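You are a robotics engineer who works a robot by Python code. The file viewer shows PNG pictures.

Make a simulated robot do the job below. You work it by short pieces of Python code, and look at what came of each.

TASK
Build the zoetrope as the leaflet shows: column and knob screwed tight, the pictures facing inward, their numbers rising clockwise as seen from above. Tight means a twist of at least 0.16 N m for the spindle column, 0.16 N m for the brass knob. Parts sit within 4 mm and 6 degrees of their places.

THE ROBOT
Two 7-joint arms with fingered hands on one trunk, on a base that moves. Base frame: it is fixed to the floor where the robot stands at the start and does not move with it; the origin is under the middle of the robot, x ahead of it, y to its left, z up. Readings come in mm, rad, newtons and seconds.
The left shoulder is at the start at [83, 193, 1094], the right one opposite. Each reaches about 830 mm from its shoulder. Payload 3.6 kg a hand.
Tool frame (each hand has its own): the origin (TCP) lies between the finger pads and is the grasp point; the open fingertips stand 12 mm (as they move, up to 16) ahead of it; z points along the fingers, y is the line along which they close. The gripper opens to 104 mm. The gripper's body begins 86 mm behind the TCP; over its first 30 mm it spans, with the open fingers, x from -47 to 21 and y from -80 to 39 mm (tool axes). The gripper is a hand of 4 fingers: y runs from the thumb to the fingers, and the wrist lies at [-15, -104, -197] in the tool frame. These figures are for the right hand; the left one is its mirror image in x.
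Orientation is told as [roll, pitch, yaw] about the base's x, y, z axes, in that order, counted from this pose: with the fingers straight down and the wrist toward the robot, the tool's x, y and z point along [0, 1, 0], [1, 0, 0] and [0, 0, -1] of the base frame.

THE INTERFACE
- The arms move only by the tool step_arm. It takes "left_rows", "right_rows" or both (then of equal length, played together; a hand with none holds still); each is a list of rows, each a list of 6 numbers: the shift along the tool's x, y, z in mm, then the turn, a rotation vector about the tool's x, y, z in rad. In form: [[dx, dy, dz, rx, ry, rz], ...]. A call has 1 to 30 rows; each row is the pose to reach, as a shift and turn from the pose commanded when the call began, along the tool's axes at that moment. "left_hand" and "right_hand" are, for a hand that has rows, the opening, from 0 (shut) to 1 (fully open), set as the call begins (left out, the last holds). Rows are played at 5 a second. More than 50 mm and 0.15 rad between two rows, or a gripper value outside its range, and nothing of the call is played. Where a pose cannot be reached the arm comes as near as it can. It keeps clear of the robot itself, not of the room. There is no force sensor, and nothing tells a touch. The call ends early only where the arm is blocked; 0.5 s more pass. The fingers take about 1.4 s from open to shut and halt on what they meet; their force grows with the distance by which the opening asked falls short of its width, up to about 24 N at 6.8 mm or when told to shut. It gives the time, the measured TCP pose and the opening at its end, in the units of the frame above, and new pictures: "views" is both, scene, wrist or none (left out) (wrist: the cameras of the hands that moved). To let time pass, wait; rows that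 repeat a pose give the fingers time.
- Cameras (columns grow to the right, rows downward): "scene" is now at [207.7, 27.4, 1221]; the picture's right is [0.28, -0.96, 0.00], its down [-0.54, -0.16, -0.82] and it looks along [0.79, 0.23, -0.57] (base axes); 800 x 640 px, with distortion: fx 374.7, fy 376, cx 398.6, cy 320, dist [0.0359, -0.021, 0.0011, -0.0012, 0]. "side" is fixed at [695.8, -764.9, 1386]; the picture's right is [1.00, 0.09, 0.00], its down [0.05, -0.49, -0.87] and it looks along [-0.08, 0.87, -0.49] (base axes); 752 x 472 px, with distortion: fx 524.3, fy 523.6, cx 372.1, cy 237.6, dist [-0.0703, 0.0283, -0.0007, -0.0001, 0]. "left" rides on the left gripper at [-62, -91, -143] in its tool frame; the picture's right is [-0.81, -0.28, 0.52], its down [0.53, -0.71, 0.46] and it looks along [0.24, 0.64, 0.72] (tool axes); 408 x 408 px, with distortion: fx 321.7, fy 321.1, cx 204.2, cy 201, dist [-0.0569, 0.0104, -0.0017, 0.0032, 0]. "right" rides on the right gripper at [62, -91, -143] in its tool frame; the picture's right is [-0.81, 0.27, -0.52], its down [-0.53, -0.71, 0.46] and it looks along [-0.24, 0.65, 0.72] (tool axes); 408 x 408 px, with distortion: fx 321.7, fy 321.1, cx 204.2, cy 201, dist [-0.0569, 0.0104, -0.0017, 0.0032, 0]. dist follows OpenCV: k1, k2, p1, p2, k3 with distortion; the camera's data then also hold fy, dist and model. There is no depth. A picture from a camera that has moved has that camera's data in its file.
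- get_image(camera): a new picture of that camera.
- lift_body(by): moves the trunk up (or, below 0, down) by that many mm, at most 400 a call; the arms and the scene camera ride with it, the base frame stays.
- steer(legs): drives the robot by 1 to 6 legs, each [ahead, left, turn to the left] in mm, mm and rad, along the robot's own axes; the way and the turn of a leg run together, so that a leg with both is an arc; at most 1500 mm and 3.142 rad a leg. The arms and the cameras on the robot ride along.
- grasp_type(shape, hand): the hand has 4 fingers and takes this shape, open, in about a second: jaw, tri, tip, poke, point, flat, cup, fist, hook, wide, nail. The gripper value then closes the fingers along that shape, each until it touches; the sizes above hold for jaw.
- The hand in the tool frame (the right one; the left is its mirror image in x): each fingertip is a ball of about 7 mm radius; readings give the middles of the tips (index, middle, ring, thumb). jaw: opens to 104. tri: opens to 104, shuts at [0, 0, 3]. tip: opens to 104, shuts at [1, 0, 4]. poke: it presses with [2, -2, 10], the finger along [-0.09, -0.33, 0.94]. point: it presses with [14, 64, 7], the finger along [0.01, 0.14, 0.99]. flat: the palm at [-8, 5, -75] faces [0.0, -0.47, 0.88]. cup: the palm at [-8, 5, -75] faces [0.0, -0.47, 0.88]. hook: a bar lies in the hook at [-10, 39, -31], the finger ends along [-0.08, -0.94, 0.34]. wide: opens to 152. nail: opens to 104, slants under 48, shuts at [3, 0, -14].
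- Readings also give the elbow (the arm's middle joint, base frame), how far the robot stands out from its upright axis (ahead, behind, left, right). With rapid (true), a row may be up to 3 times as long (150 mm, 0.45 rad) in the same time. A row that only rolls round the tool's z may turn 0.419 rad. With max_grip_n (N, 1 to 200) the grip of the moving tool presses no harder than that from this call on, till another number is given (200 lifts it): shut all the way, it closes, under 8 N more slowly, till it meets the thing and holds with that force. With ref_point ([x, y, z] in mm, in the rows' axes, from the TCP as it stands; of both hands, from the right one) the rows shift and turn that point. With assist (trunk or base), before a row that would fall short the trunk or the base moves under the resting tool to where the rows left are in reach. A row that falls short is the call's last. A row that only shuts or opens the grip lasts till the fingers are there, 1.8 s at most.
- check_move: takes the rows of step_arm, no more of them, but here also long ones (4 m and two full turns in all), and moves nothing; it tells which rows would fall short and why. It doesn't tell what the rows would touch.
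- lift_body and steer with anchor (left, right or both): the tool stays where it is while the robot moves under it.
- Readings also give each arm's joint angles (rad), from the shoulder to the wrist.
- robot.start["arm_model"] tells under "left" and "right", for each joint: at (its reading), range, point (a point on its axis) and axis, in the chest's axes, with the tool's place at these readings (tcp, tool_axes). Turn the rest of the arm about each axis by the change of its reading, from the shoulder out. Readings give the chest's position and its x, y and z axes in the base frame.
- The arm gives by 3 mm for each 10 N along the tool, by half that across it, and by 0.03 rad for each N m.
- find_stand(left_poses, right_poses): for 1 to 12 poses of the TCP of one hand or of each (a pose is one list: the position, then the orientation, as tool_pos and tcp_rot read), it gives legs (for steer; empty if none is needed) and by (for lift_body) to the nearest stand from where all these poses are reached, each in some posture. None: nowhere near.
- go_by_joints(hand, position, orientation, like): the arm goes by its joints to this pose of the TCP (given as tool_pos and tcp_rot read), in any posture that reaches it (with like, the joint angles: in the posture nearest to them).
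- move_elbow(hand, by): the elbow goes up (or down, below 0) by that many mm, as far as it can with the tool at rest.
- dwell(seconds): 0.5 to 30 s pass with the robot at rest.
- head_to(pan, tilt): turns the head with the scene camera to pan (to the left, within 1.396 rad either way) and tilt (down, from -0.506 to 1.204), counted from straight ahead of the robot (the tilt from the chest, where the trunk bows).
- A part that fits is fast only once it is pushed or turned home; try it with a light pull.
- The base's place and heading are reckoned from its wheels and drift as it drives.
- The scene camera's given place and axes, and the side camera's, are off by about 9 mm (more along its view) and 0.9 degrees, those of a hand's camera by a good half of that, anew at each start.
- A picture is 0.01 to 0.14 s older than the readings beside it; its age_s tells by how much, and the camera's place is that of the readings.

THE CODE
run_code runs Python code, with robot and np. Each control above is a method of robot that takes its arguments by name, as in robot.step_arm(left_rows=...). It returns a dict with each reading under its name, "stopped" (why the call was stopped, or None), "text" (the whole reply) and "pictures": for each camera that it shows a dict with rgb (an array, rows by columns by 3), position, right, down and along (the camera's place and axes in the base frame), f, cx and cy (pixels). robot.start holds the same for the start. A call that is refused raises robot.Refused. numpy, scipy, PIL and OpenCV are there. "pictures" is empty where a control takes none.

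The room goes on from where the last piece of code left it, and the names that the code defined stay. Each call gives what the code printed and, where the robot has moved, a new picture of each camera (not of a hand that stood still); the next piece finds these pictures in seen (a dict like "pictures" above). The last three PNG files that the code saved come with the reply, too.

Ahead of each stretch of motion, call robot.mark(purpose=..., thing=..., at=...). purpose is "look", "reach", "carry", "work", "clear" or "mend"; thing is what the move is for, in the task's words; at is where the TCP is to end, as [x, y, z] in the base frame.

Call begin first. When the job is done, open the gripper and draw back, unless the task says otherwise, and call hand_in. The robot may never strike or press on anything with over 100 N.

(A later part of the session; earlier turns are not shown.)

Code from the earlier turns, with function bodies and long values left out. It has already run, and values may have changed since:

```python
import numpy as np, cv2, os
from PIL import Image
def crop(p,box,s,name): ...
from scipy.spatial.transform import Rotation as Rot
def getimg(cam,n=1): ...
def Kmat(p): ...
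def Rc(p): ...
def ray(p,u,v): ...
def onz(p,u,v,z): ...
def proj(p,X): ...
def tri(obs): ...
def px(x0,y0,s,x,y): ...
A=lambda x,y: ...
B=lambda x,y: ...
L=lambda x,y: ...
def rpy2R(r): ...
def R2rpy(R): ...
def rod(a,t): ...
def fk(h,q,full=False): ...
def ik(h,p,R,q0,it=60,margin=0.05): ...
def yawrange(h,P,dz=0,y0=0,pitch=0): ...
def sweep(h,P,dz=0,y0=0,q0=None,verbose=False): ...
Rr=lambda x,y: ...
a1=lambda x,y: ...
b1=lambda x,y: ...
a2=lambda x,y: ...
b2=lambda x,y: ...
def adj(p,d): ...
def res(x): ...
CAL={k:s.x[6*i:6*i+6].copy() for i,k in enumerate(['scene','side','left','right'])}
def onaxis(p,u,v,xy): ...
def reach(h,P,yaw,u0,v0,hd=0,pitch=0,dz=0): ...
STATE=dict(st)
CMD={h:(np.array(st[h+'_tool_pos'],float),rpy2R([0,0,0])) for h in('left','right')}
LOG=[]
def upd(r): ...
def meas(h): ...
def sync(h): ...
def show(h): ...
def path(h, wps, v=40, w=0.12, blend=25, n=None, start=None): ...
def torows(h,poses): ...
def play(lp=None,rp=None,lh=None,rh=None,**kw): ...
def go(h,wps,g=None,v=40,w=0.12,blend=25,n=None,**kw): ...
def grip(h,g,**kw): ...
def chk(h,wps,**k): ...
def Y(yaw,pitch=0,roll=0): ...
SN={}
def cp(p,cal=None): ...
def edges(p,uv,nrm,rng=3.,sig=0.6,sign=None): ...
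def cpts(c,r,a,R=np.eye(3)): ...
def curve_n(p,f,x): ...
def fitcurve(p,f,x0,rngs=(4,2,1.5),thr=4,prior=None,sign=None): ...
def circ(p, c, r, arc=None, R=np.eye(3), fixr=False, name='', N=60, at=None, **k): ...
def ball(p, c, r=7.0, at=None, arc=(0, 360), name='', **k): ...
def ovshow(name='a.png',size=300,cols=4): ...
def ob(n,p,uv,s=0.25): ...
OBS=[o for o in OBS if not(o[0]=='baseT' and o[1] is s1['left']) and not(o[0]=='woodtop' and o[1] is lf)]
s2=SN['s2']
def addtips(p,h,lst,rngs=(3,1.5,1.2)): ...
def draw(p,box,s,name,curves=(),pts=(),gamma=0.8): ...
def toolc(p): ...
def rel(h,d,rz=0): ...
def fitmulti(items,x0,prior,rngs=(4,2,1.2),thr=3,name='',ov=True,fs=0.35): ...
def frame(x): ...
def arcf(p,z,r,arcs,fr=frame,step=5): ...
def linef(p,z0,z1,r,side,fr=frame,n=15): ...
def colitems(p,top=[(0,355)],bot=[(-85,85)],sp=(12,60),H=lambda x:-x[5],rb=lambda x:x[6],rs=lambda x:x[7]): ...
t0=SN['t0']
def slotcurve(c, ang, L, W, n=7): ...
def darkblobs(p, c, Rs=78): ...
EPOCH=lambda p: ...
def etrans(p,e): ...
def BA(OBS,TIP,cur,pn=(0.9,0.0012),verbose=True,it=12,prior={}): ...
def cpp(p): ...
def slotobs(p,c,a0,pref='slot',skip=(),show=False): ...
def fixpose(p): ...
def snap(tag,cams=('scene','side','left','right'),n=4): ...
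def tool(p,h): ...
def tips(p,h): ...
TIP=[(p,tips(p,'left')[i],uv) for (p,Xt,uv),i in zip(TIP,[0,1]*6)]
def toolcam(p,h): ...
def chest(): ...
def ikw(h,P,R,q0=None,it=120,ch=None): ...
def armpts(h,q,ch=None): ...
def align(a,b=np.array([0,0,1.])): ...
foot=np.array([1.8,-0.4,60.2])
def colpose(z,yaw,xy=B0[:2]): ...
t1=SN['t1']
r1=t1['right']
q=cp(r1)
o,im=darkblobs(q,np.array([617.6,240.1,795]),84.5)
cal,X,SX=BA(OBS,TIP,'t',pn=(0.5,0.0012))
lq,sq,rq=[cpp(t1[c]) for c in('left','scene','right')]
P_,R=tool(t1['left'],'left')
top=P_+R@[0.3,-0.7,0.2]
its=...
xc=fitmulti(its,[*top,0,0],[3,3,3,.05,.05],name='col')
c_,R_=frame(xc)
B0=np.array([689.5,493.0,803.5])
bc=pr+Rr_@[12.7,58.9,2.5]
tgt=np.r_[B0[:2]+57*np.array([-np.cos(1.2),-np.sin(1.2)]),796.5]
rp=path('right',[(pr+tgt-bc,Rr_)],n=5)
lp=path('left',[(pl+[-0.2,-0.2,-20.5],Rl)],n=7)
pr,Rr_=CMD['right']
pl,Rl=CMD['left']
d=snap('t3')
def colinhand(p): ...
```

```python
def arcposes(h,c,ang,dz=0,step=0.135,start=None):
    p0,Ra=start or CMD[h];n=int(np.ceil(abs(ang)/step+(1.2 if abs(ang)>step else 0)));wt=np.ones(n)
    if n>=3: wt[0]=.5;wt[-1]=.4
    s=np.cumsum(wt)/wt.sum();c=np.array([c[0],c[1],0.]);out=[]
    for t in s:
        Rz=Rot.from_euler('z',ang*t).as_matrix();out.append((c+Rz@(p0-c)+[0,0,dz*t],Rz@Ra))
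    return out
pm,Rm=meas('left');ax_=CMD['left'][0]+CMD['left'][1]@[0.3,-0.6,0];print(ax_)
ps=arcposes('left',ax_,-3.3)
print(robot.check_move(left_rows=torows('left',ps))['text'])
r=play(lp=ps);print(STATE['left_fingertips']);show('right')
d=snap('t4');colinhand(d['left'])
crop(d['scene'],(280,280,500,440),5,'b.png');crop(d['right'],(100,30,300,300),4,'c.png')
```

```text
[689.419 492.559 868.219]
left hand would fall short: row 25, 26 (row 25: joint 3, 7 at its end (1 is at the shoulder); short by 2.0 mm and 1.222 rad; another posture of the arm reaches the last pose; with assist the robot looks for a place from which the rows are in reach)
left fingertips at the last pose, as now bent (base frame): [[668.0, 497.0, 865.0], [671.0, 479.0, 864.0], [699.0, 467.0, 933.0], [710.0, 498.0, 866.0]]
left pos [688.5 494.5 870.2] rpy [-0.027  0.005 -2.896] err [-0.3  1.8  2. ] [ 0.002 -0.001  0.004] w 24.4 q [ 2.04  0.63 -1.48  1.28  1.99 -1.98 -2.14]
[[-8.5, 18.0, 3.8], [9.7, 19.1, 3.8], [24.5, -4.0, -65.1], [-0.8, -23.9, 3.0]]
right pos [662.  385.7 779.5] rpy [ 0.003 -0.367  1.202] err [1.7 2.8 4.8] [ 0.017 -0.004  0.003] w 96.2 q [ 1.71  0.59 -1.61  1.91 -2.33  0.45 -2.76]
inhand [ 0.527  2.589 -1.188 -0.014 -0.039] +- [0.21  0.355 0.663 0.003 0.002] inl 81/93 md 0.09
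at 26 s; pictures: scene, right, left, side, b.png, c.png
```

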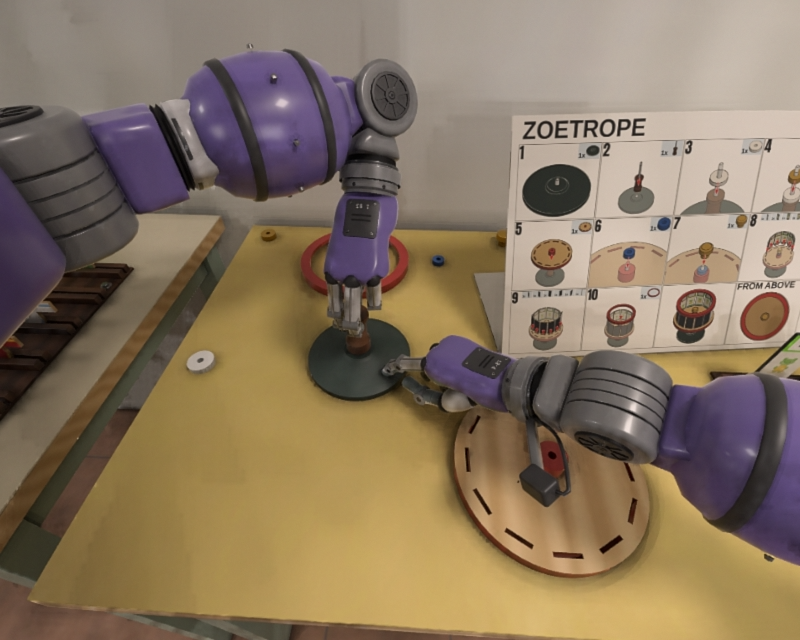

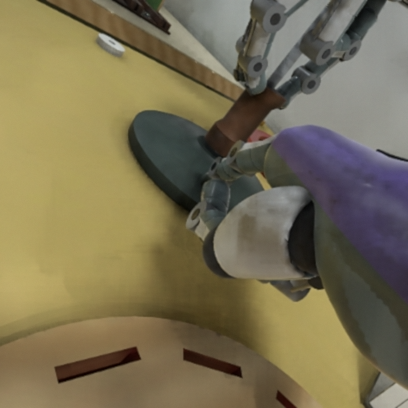

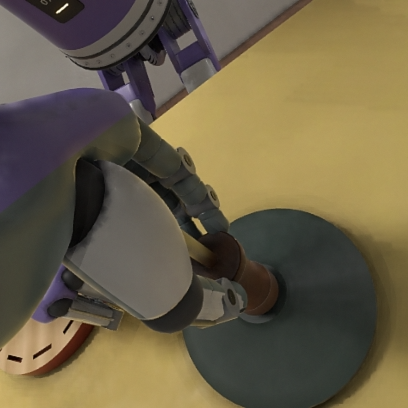

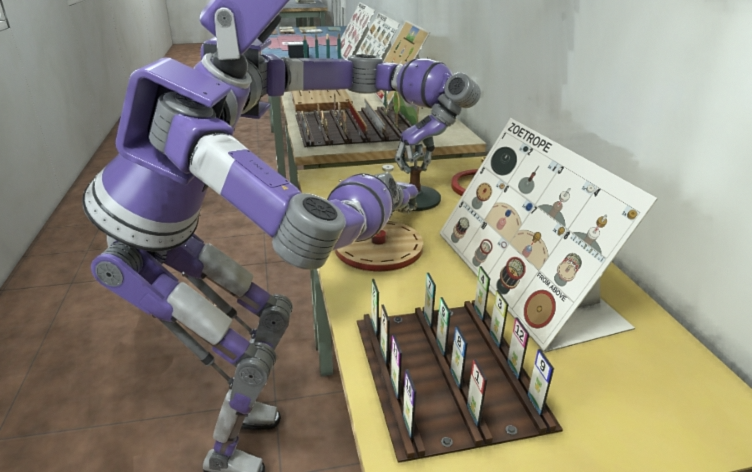

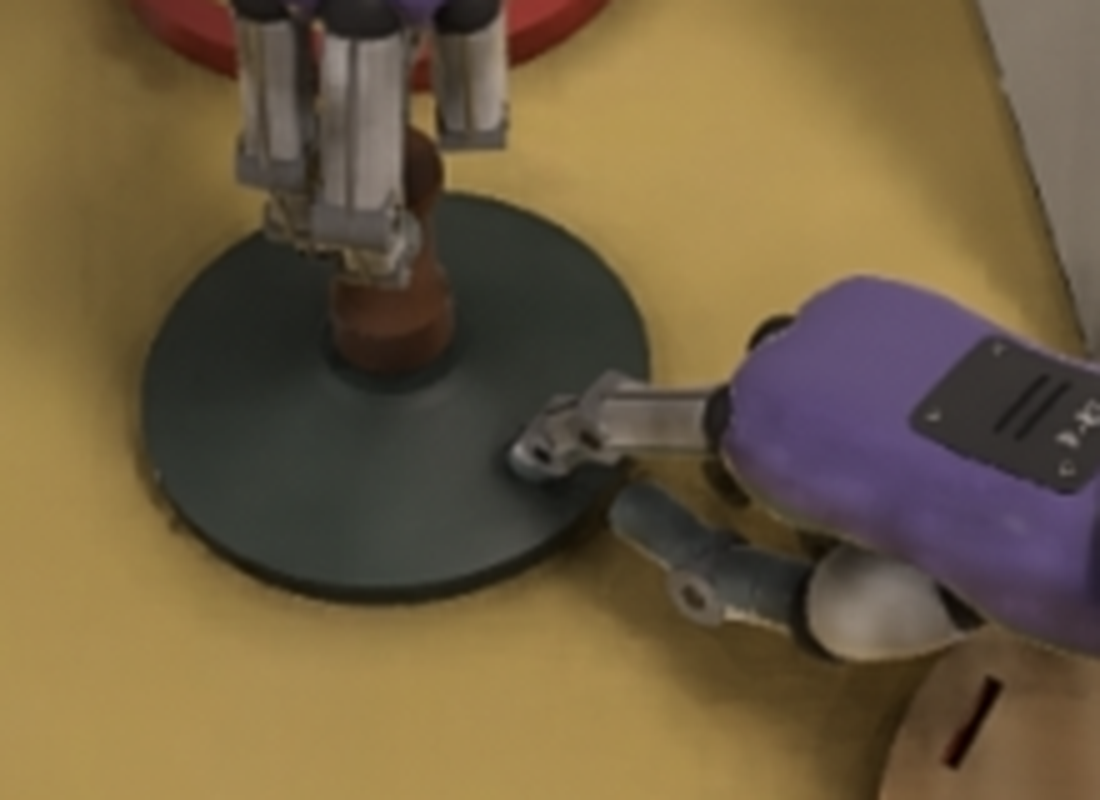

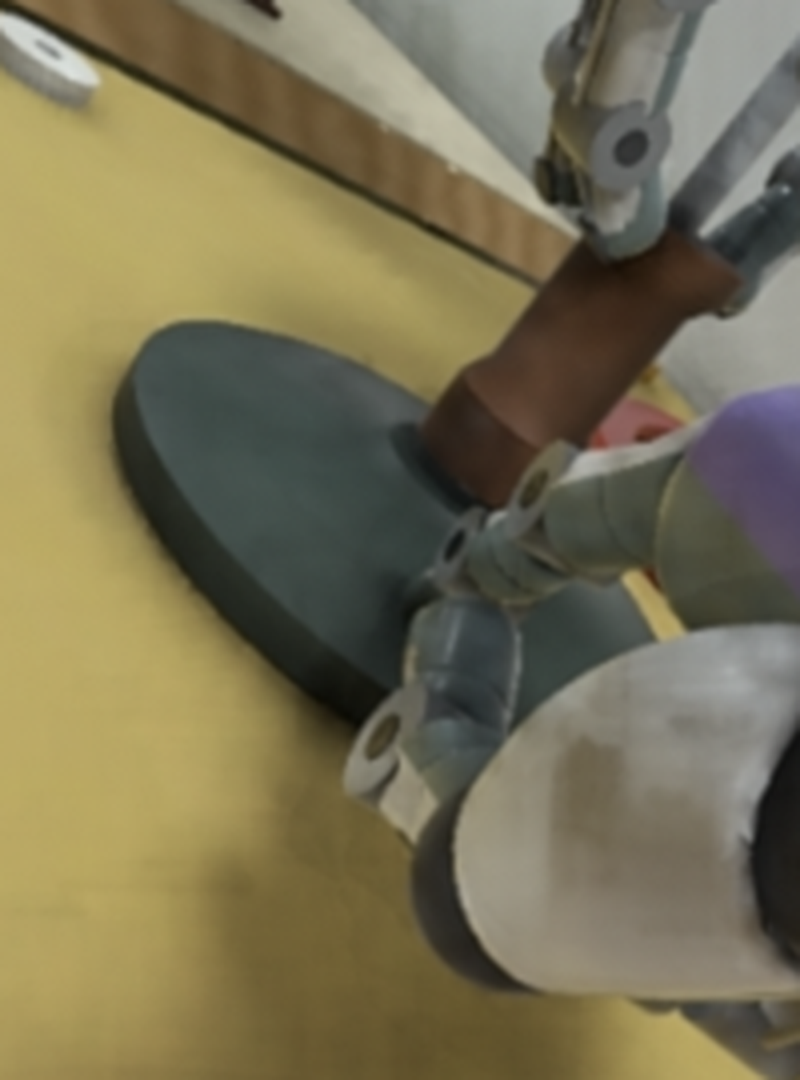

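```python
t4=SN['t4']
print(slotobs(t4['left'],[617.6,240.1,795],np.radians(-12.9)).keys())
ob('baseT',t4['left'],circ(cp(t4['left']),X['baseT'],70,arc=[(95,200)],name='base',rngs=(3,1.5))[2],0.5)
cal,X,SX=BA(OBS,TIP,'t',pn=(0.5,0.0012));CAL.update(cal)
def gap(tag,z0=7.5):
    q=cp(SN[tag]['right'])
    fb=lambda x:(np.array(x[:3]),np.eye(3));fc=lambda x:(np.array([x[0]+x[4],x[1]+x[5],x[2]+x[3]]),np.eye(3))
    its=[arcf(q,-13.2,70,[(-175,-100)],fb,3),arcf(q,-22.3,70,[(-75,-25)],fb,3),arcf(q,-13.2,70,[(-75,-25)],fb,3),arcf(q,0,16.6,[(-75,-5)],fc),arcf(q,12,16.6,[(-75,-10)],fc),linef(q,2,10,16.6,-1,fc,6)]
    x=fitmulti(its,[*B0,z0,0,0],[1,1,1.5,3,.3,.3],name=tag,rngs=(3,1.5,1.2),thr=1.5);return x[3]
for t_ in('t2','t3','t4'): gap(t_)
ovshow('a.png',500,3)
```

```text
dict_keys([0, 1])
base left t4 [691.8  493.83 790.34] r 71.31 px [263.96 298.36] inl 12/18 md 0.09
rms 0.39 epochs {'s': array([-0.731,  0.213,  0.   ])} worst [('c5R', ('s0', 'scene'), array([-0.7, -0.8])), ('c4R', ('s0', 'scene'), array([-0.1, -1. ])), ('c11L', ('s0', 'side'), array([ 0.6, -0.7])), ('c7R', ('s0', 'scene'), array([-0. , -0.8]))]
scene [-2.3  3.  12.8] [8.3 2.2 7.1] +- [0.8 0.9 0.5] [1.7 1.4 1.1]
side [ 0.5  4.  11.1] [-5.4  1.6 -1.7] +- [2.5 2.  3. ] [1.6 2.1 3. ]
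left [-3.2  4.7 10.5] [ 0.5 -5.8 -4.3] +- [0.5 0.5 0.5] [1.6 1.7 1.4]
right [ 2.3 -3.4 -4.8] [2.3 2.2 3. ] +- [0.7 0.7 0.7] [2.2 2.2 2.3]
t2 [690.862 491.572 803.615   6.287   0.018   0.007] +- [0.447 1.518 0.652 0.31  0.412 0.474] inl 66/95 md 0.12
t3 [690.859 490.739 804.058   7.564   0.011   0.004] +- [0.434 1.484 0.632 0.334 0.41  0.473] inl 61/95 md 0.10
t4 [687.675 480.935 809.502   4.942  -2.622  -0.032] +- [0.671 2.349 1.007 0.41  0.74  0.505] inl 66/95 md 0.31
at 26 s; pictures: a.png
```

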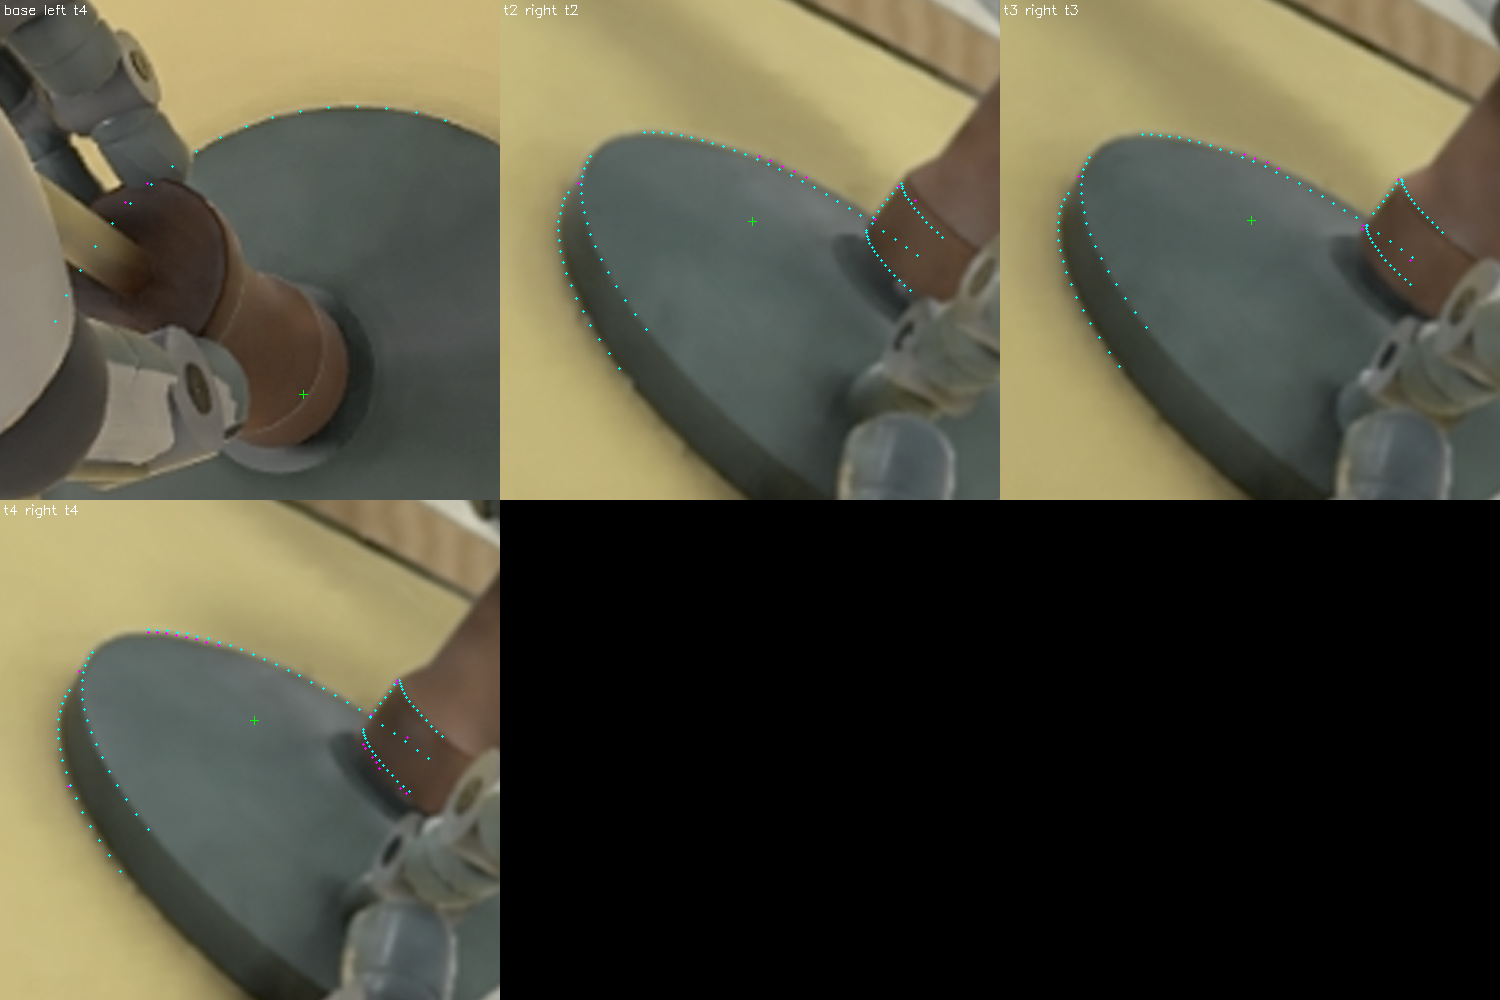

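```python
def gap(tag,z0=7.5,ov=True):
    q=cp(SN[tag]['right'])
    fb=lambda x:(B0+x[0]*np.array(q['right'])+x[1]*np.array(q['down']),np.eye(3))
    its=[arcf(q,-13.2,70,[(-150,-80)],fb,3),arcf(q,-22.0,70,[(-75,-25)],fb,3)]
    xb=fitmulti(its,[0,0],[3,3],name=tag,rngs=(4,2,1.2),thr=3,ov=ov);c=fb(xb)[0]
    fc=lambda x:(c+[0,0,x[0]]+x[1]*np.array([.93,-.36,0]),np.eye(3))
    its=[arcf(q,0,16.7,[(-75,-5)],fc),linef(q,2,10,16.7,-1,fc,6)]
    x=fitmulti(its,[z0,0],[3,1],name=tag,rngs=(3,1.5,1.2),thr=1.5,ov=ov);return x[0]
for t_ in('t2','t3','t4'): gap(t_)
ovshow('a.png',400,2)
ims=[np.array(Image.fromarray(SN[t_]['right']['rgb']).crop((190,70,300,170)).resize((660,600),Image.LANCZOS)) for t_ in('t3','t4')]
ims2=[np.array(Image.fromarray(SN[t_]['left']['rgb']).crop((190,225,300,335)).resize((660,660),Image.LANCZOS)) for t_ in('t3','t4')]
Image.fromarray((255*(np.vstack([np.hstack(ims),np.hstack(ims2)])/255.)**.6).astype(np.uint8)).save('b.png')
for l in LOG[-3:]: print(l['chest position'],l['left_tool_pos'],l['right_tool_pos'])
```

```text
t2 [1.278 1.265] +- [0.122 0.122] inl 34/41 md 0.09
t2 [6.411 0.262] +- [0.171 0.159] inl 18/21 md 0.09
t3 [1.537 1.225] +- [0.133 0.118] inl 32/41 md 0.08
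t3 [4.984 0.583] +- [0.159 0.176] inl 21/21 md 0.09
t4 [1.729 0.316] +- [0.193 0.128] inl 30/41 md 0.20
t4 [4.246 0.604] +- [0.178 0.222] inl 19/21 md 0.20
[262.9, 289.8, 1105.0] [689.7, 492.8, 871.6] [661.1, 384.0, 777.9]
[261.7, 289.3, 1105.2] [690.8, 492.3, 871.1] [661.2, 383.7, 778.0]
[262.9, 288.7, 1104.1] [688.5, 494.5, 870.2] [662.0, 385.7, 779.5]
at 26 s; pictures: a.png, b.png
```

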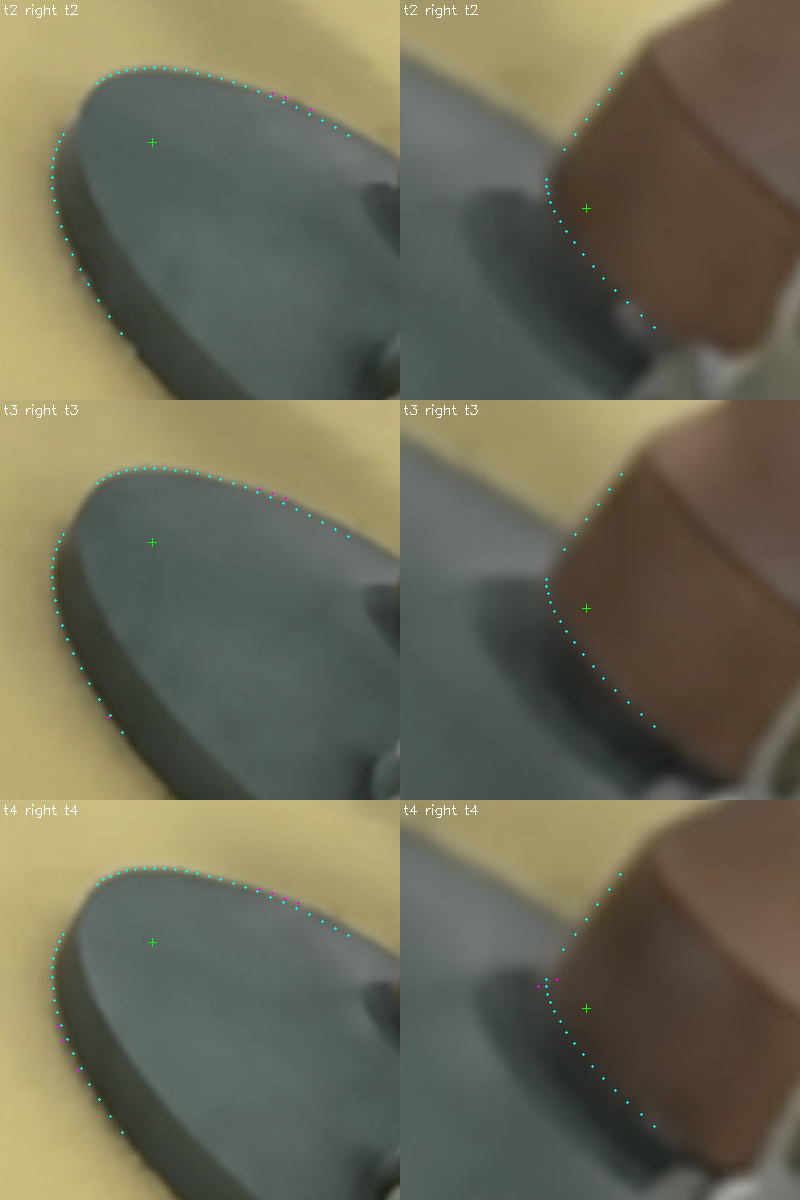

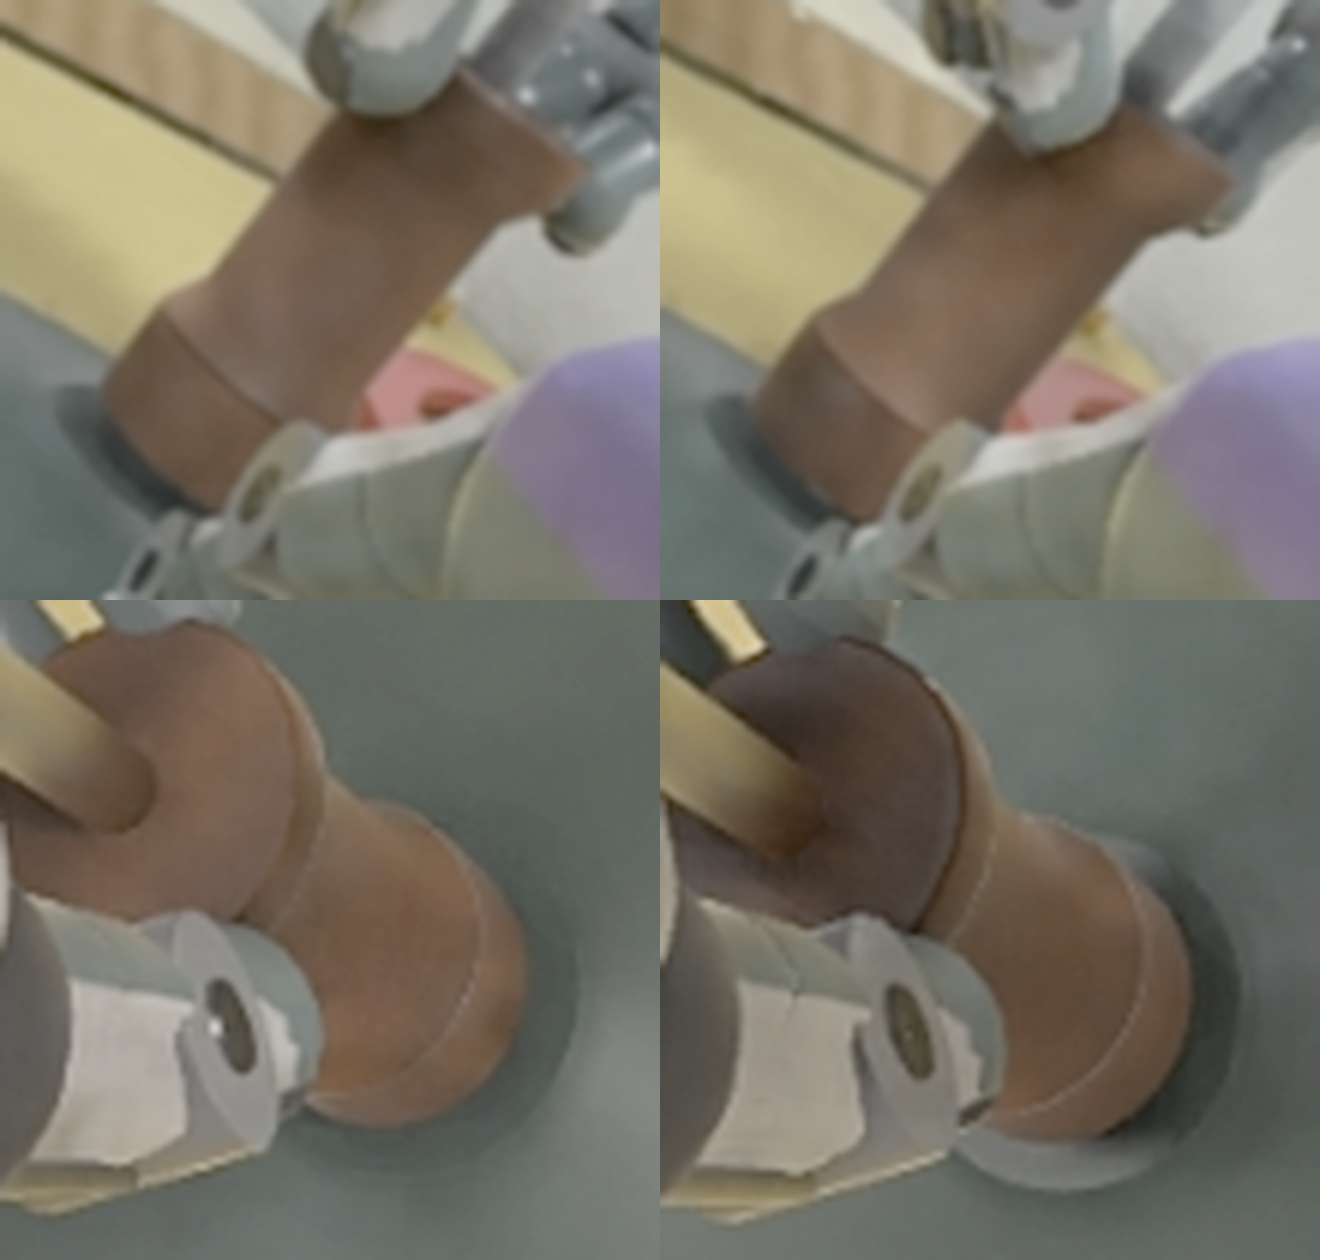

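```python
def rollposes(h,ang,step,start=None):
    p0,Ra=start or CMD[h];n=int(np.ceil(abs(ang)/step+(1.1 if abs(ang)>step else 0)));wt=np.ones(n)
    if n>=3: wt[0]=.5;wt[-1]=.45
    s=np.cumsum(wt)/wt.sum();return [(p0.copy(),Ra@Rot.from_euler('z',-ang*t).as_matrix()) for t in s]
def yawof(h):
    y=CMD[h][1][:,1];return np.arctan2(y[1],y[0])
def regrip(xy,z,ycur,y0,op,force):
    play(lp=[(np.array([xy[0],xy[1],z]),Y(ycur))]*2,lh=op)
    play(lp=rollposes('left',y0-ycur,0.36))
    grip('left',0,max_grip_n=force)
zc=870.3;ycur=-2.9
for k in range(3):
    regrip(B0,zc,ycur,0.7,0.47,12);print(STATE['left_fingertips'])
    if k==0: d=snap('t5');print(gap('t5',4,False));colinhand(d['left'])
    play(lp=rollposes('left',-3.55,0.22));ycur=-2.85
    d=snap('t6%d'%k);g_=gap('t6%d'%k,3.5-0.8*k);colinhand(d['left']);zc-=0.85
    if k==0 and g_>4.0: break
show('right');ovshow('a.png',400,2)
```

```text
left pos [688.2 492.8 871.5] rpy [-0.007 -0.001 -2.896] err [-1.3 -0.2  1.2] [0.007 0.003 0.004] w 30.6 q [ 2.07  0.64 -1.52  1.27  2.02 -1.96 -2.17]
left pos [689.4 493.  872.5] rpy [-0.003 -0.006  0.706] err [-0.1  0.   2.2] [ 0.002 -0.006  0.006] w 48.8 q [ 2.13  0.88 -1.64  2.2   0.92 -1.78  1.97]
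left pos [690.4 493.1 870.6] rpy [ 0.003 -0.005  0.702] err [0.9 0.1 0.3] [ 0.005 -0.002  0.002] w 25.5 q [ 2.13  0.88 -1.64  2.19  0.92 -1.78  1.96]
[[-9.3, 20.7, 3.9], [8.6, 20.3, 4.1], [25.6, -7.1, -60.8], [0.0, -20.4, 3.1]]
t5 [1.872 0.366] +- [0.165 0.136] inl 33/41 md 0.18
t5 [4.458 0.649] +- [0.157 0.192] inl 18/21 md 0.11
4.457747155600867
inhand [-0.666 -0.479 -2.342 -0.007 -0.011] +- [0.203 0.365 0.581 0.004 0.003] inl 72/93 md 0.09
left pos [690.5 492.7 870.5] rpy [ 0.006 -0.002 -2.847] err [ 1.  -0.3  0.2] [-0.006  0.     0.003] w 26.0 q [ 2.1   0.65 -1.57  1.27  2.08 -1.91 -2.16]
t60 [1.821 0.303] +- [0.147 0.125] inl 30/41 md 0.13
t60 [3.645 0.537] +- [0.143 0.183] inl 20/21 md 0.10
inhand [-0.467  1.072 -3.21  -0.005 -0.003] +- [0.206 0.361 0.651 0.003 0.002] inl 84/93 md 0.13
left pos [689.2 491.4 870.8] rpy [ 0.001  0.002 -2.848] err [-0.3 -1.6  1.4] [-0.    -0.002  0.002] w 48.5 q [ 2.1   0.65 -1.58  1.27  2.07 -1.91 -2.15]
left pos [689.1 493.4 870.6] rpy [-0.004 -0.003  0.702] err [-0.4  0.4  1.2] [-0.001 -0.005  0.002] w 49.1 q [ 2.14  0.88 -1.64  2.2   0.92 -1.78  1.96]
left pos [688.9 493.6 870.1] rpy [ 0.002 -0.004  0.701] err [-0.6  0.6  0.7] [ 0.004 -0.002  0.001] w 28.2 q [ 2.13  0.88 -1.65  2.2   0.92 -1.78  1.96]
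[[-9.2, 21.0, 4.4], [9.0, 19.4, 4.1], [24.5, -7.2, -60.8], [0.4, -20.8, 3.5]]
left pos [689.2 491.5 869.1] rpy [ 0.01   0.004 -2.843] err [-0.3 -1.5 -0.3] [-0.008 -0.007  0.007] w 27.4 q [ 2.09  0.65 -1.57  1.28  2.07 -1.9  -2.15]
t61 [1.862 0.25 ] +- [0.155 0.129] inl 29/41 md 0.17
t61 [3.005 0.565] +- [0.146 0.18 ] inl 20/21 md 0.10
inhand [-1.08   1.122 -2.649 -0.011 -0.   ] +- [0.201 0.359 0.645 0.003 0.003] inl 81/93 md 0.10
left pos [688.2 492.7 868.8] rpy [-0.002  0.003 -2.845] err [-1.3 -0.3  0.2] [ 0.003 -0.002  0.005] w 49.2 q [ 2.09  0.65 -1.57  1.28  2.07 -1.91 -2.15]
left pos [689.2 493.7 870.4] rpy [-0.001 -0.006  0.71 ] err [-0.3  0.7  1.8] [ 0.003 -0.005  0.01 ] w 49.2 q [ 2.13  0.88 -1.64  2.2   0.92 -1.78  1.97]
left pos [688.9 493.7 870.8] rpy [ 0.002 -0.006  0.706] err [-0.6  0.7  2.2] [ 0.005 -0.003  0.006] w 27.4 q [ 2.13  0.88 -1.64  2.2   0.92 -1.78  1.97]
[[-9.2, 20.9, 3.5], [8.2, 21.1, 4.3], [25.4, -6.9, -61.0], [-0.1, -21.2, 3.0]]
left pos [689.6 493.3 869.5] rpy [ 0.007 -0.005 -2.841] err [0.1 0.3 0.9] [-0.008  0.003  0.009] w 26.8 q [ 2.1   0.65 -1.58  1.26  2.08 -1.91 -2.16]
t62 [1.728 1.837] +- [0.193 0.131] inl 32/41 md 0.21
t62 [-1.148  0.918] +- [0.256 0.219] inl 14/21 md 0.24
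inhand [-0.867  0.826 -2.984 -0.004 -0.004] +- [0.217 0.383 0.72  0.003 0.003] inl 80/93 md 0.11
right pos [661.9 383.9 778. ] rpy [ 0.004 -0.365  1.201] err [1.6 1.  3.3] [ 0.015 -0.002  0.002] w 95.9 q [ 1.71  0.59 -1.61  1.91 -2.33  0.45 -2.76]
at 56 s; pictures: scene, left, side, a.png
```

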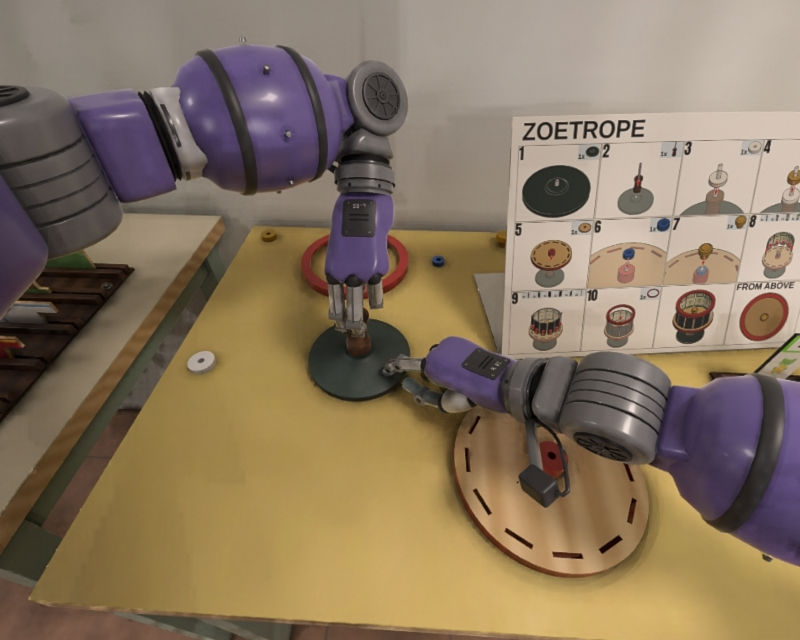

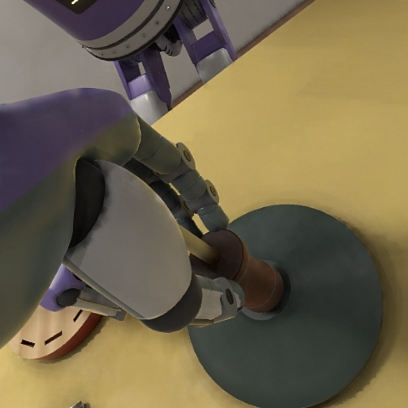

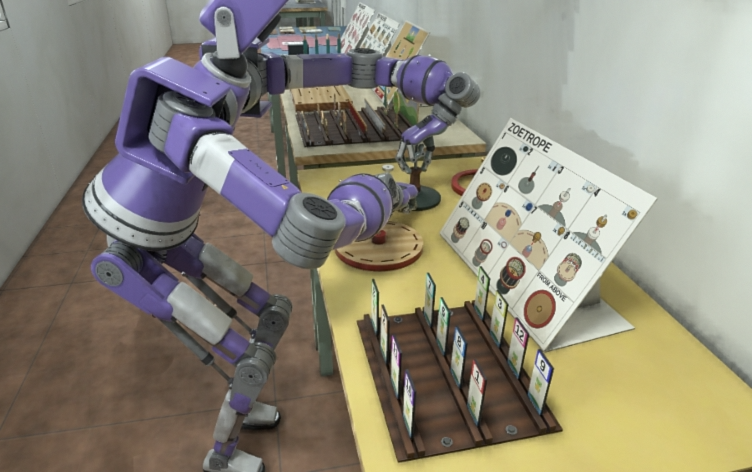

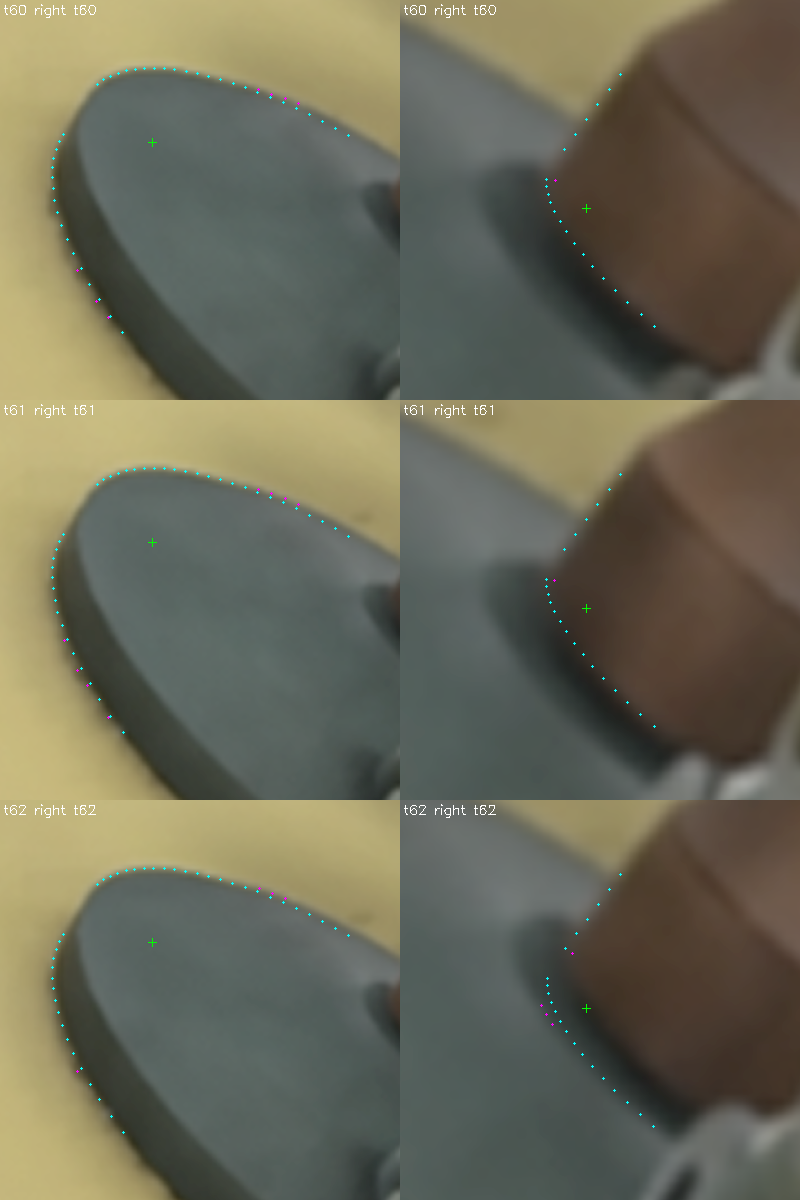

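```python
def gap(tag,z0=2.5,ov=True):
    q=cp(SN[tag]['right']);rgb=q['rgb'].astype(float);q2=dict(q);ch=np.clip(128+400*(rgb[...,0]-rgb[...,1])/(rgb.sum(-1)/3+10),0,255);q2['rgb']=np.dstack([ch]*3).astype(np.uint8)
    fb=lambda x:(B0+x[0]*np.array(q['right'])+x[1]*np.array(q['down']),np.eye(3))
    its=[arcf(q,-13.2,70,[(-150,-80)],fb,3),arcf(q,-22.0,70,[(-75,-25)],fb,3)]
    xb=fitmulti(its,[1.7,1],[3,3],name=tag,rngs=(3,2,1.2),thr=3,ov=False);c=fb(xb)[0]
    fc=lambda x:(c+[0,0,x[0]]+x[1]*np.array([.93,-.36,0]),np.eye(3))
    x=fitmulti([arcf(q2,0,16.7,[(-70,-5)],fc)],[z0,0.55],[3,.02],name=tag,rngs=(3,2,1.5),thr=1.5,ov=ov);return x[0]
for t_ in('t3','t4','t60','t61','t62'): gap(t_,3.5)
ovshow('a.png',300,5)
def strip(tags,cam,box,s,name,gamma=.6):
    ims=[np.array(Image.fromarray(SN[t_][cam]['rgb']).crop(box).resize((int((box[2]-box[0])*s),int((box[3]-box[1])*s)),Image.LANCZOS)) for t_ in tags]
    Image.fromarray((255*(np.hstack(ims)/255.)**gamma).astype(np.uint8)).save(name)
strip(['t60','t61','t62'],'right',(190,70,300,170),4.5,'b.png')
```

```text
t3 [1.532 1.227] +- [0.13  0.119] inl 32/41 md 0.08
t3 [4.681 0.551] +- [0.26  0.033] inl 11/14 md 0.48
t4 [1.733 0.32 ] +- [0.189 0.128] inl 29/41 md 0.20
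t4 [4.325 0.549] +- [0.196 0.033] inl 12/14 md 0.23
t60 [1.824 0.295] +- [0.146 0.125] inl 30/41 md 0.13
t60 [3.121 0.551] +- [0.165 0.033] inl 13/14 md 0.18
t61 [1.845 0.258] +- [0.157 0.131] inl 31/41 md 0.15
t61 [2.166 0.552] +- [0.241 0.034] inl 7/14 md 0.55
t62 [1.723 1.836] +- [0.191 0.133] inl 32/41 md 0.19
t62 [1.796 0.552] +- [0.186 0.034] inl 14/14 md 0.21
at 56 s; pictures: a.png, b.png
```

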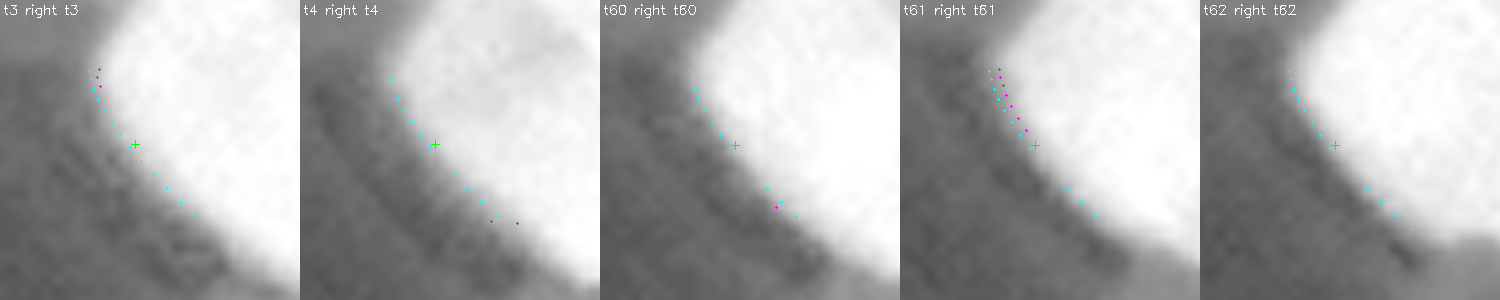

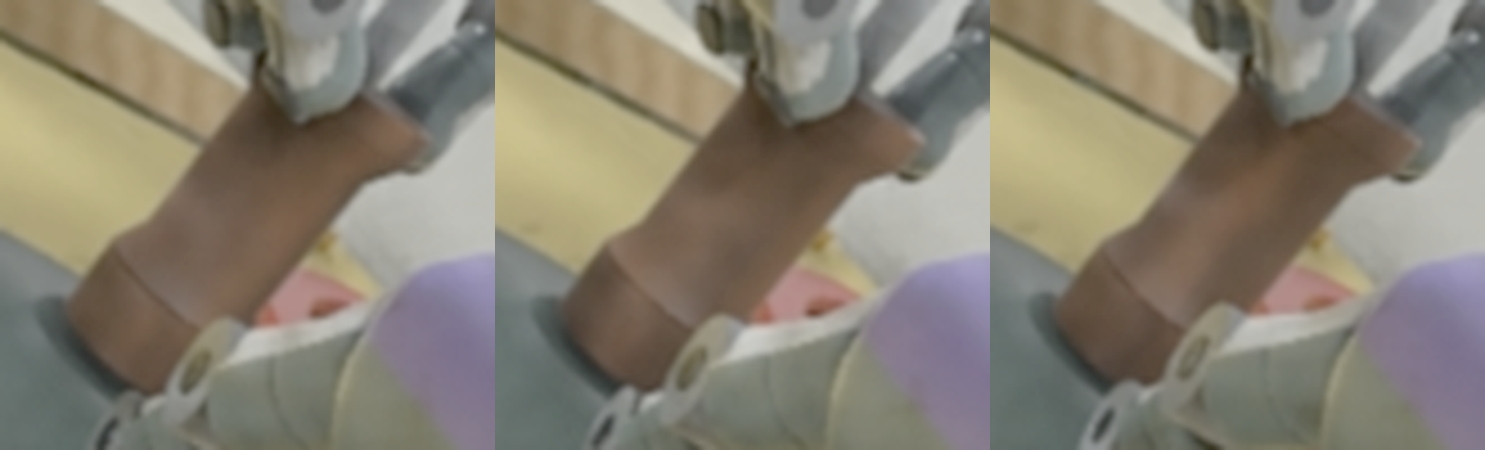

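```python
def yerr(h): return Rot.from_matrix(meas(h)[1]@CMD[h][1].T).as_rotvec()[2]
zc=866.4
for k in range(3):
    regrip(B0,zc,ycur,0.7,0.47,12);f0=STATE['left_fingertips'];e0=yerr('left');snap('t7a%d'%k)
    play(lp=rollposes('left',-3.55,0.22));ycur=-2.85;print(f0,STATE['left_fingertips'],e0,yerr('left'))
    d=snap('t7%d'%k);g_=gap('t7%d'%k,1.5-0.6*k,False);colinhand(d['left']);zc-=0.7
    if yerr('left')>0.011: break
show('right');strip(['t62']+['t7%d'%i for i in range(k+1)],'right',(190,70,300,170),3.6,'b.png')
```

```text
left pos [687.9 493.2 866.7] rpy [ 0.003 -0.005 -2.842] err [-1.6  0.2  0.3] [-0.004  0.004  0.008] w 37.2 q [ 2.09  0.65 -1.58  1.26  2.07 -1.91 -2.16]
left pos [690.  491.9 868.4] rpy [-0.002 -0.005  0.704] err [ 0.5 -1.1  2. ] [ 0.002 -0.005  0.004] w 47.8 q [ 2.1   0.88 -1.63  2.19  0.9  -1.78  1.97]
left pos [689.6 491.5 868.3] rpy [-0.001 -0.007  0.704] err [ 0.1 -1.5  1.9] [ 0.004 -0.006  0.004] w 25.8 q [ 2.1   0.88 -1.63  2.19  0.9  -1.78  1.96]
left pos [688.6 493.6 868. ] rpy [ 0.003  0.001 -2.848] err [-0.9  0.6  1.6] [-0.003 -0.002  0.002] w 24.7 q [ 2.1   0.65 -1.61  1.27  2.08 -1.89 -2.17]
[[-8.8, 19.7, 3.3], [8.9, 21.4, 4.4], [25.3, -5.9, -61.6], [-0.1, -21.5, 3.0]] [[-9.0, 17.7, 4.1], [9.5, 18.9, 4.0], [25.4, -3.9, -66.3], [0.0, -22.5, 2.6]] 0.003996483333316191 0.0019984983333335843
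t70 [0.585 1.496] +- [0.142 0.132] inl 30/41 md 0.14
t70 [1.442 0.551] +- [0.168 0.033] inl 14/14 md 0.18
inhand [ 0.387  1.223 -1.71  -0.012 -0.01 ] +- [0.199 0.349 0.642 0.003 0.003] inl 80/93 md 0.11
left pos [688.8 492.6 867.1] rpy [ 0.     0.004 -2.844] err [-0.7 -0.4  1.4] [ 0.001 -0.004  0.006] w 48.8 q [ 2.1   0.65 -1.61  1.28  2.08 -1.89 -2.16]
left pos [689.7 493.  866.6] rpy [-0.002 -0.006  0.703] err [0.2 0.  0.9] [ 0.002 -0.006  0.003] w 48.8 q [ 2.09  0.88 -1.63  2.19  0.89 -1.78  1.96]
left pos [689.9 493.1 866.1] rpy [ 0.    -0.005  0.7  ] err [0.4 0.1 0.4] [ 0.003 -0.004  0.   ] w 26.0 q [ 2.09  0.88 -1.63  2.19  0.89 -1.78  1.96]
left pos [689.3 491.7 865.6] rpy [ 0.006 -0.001 -2.846] err [-0.2 -1.3 -0.1] [-0.006 -0.001  0.004] w 26.4 q [ 2.1   0.65 -1.59  1.27  2.08 -1.9  -2.17]
[[-8.8, 20.7, 4.3], [8.4, 21.3, 4.1], [25.0, -7.5, -60.9], [-0.1, -21.1, 3.1]] [[-9.3, 19.0, 4.1], [8.2, 19.3, 3.2], [25.3, -4.0, -66.1], [-0.4, -23.1, 3.2]] 2.639323309163746e-16 0.004002987666656501
t71 [0.576 1.713] +- [0.159 0.13 ] inl 32/41 md 0.14
t71 [1.239 0.551] +- [0.142 0.033] inl 14/14 md 0.09
inhand [-0.71   0.75  -1.45  -0.009 -0.005] +- [0.215 0.38  0.681 0.003 0.003] inl 80/93 md 0.12
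left pos [689.2 493.2 866.1] rpy [-0.004  0.001 -2.847] err [-0.3  0.2  1.1] [0.004 0.    0.003] w 48.9 q [ 2.1   0.65 -1.59  1.27  2.07 -1.9  -2.16]
left pos [691.2 491.9 865.4] rpy [-0.002 -0.006  0.704] err [ 1.7 -1.1  0.4] [ 0.002 -0.006  0.004] w 48.9 q [ 2.13  0.88 -1.65  2.19  0.91 -1.77  1.97]
left pos [689.1 492.2 864.8] rpy [ 0.001 -0.005  0.702] err [-0.4 -0.8 -0.2] [ 0.004 -0.003  0.002] w 28.2 q [ 2.13  0.88 -1.66  2.19  0.91 -1.77  1.97]
left pos [689.3 492.5 864.7] rpy [ 0.003 -0.004 -2.847] err [-0.2 -0.5 -0.3] [-0.004  0.003  0.003] w 27.4 q [ 2.09  0.65 -1.58  1.26  2.07 -1.91 -2.16]
[[-9.5, 20.9, 3.6], [7.8, 21.4, 3.7], [24.9, -7.5, -60.4], [0.3, -21.2, 3.1]] [[-8.7, 19.0, 3.6], [9.0, 18.7, 3.0], [25.0, -3.4, -65.7], [-1.7, -23.1, 2.9]] 0.002002495666665847 0.003005993750007566
t72 [0.888 2.181] +- [0.171 0.134] inl 29/41 md 0.19
t72 [0.66  0.552] +- [0.152 0.034] inl 14/14 md 0.18
inhand [-0.277  0.928 -1.279 -0.008 -0.011] +- [0.222 0.384 0.704 0.004 0.003] inl 75/93 md 0.15
right pos [661.5 383.2 778.2] rpy [ 0.005 -0.366  1.201] err [1.2 0.3 3.5] [ 0.017 -0.001  0.003] w 96.3 q [ 1.71  0.59 -1.61  1.91 -2.33  0.45 -2.76]
at 85 s; pictures: scene, left, side, b.png
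```

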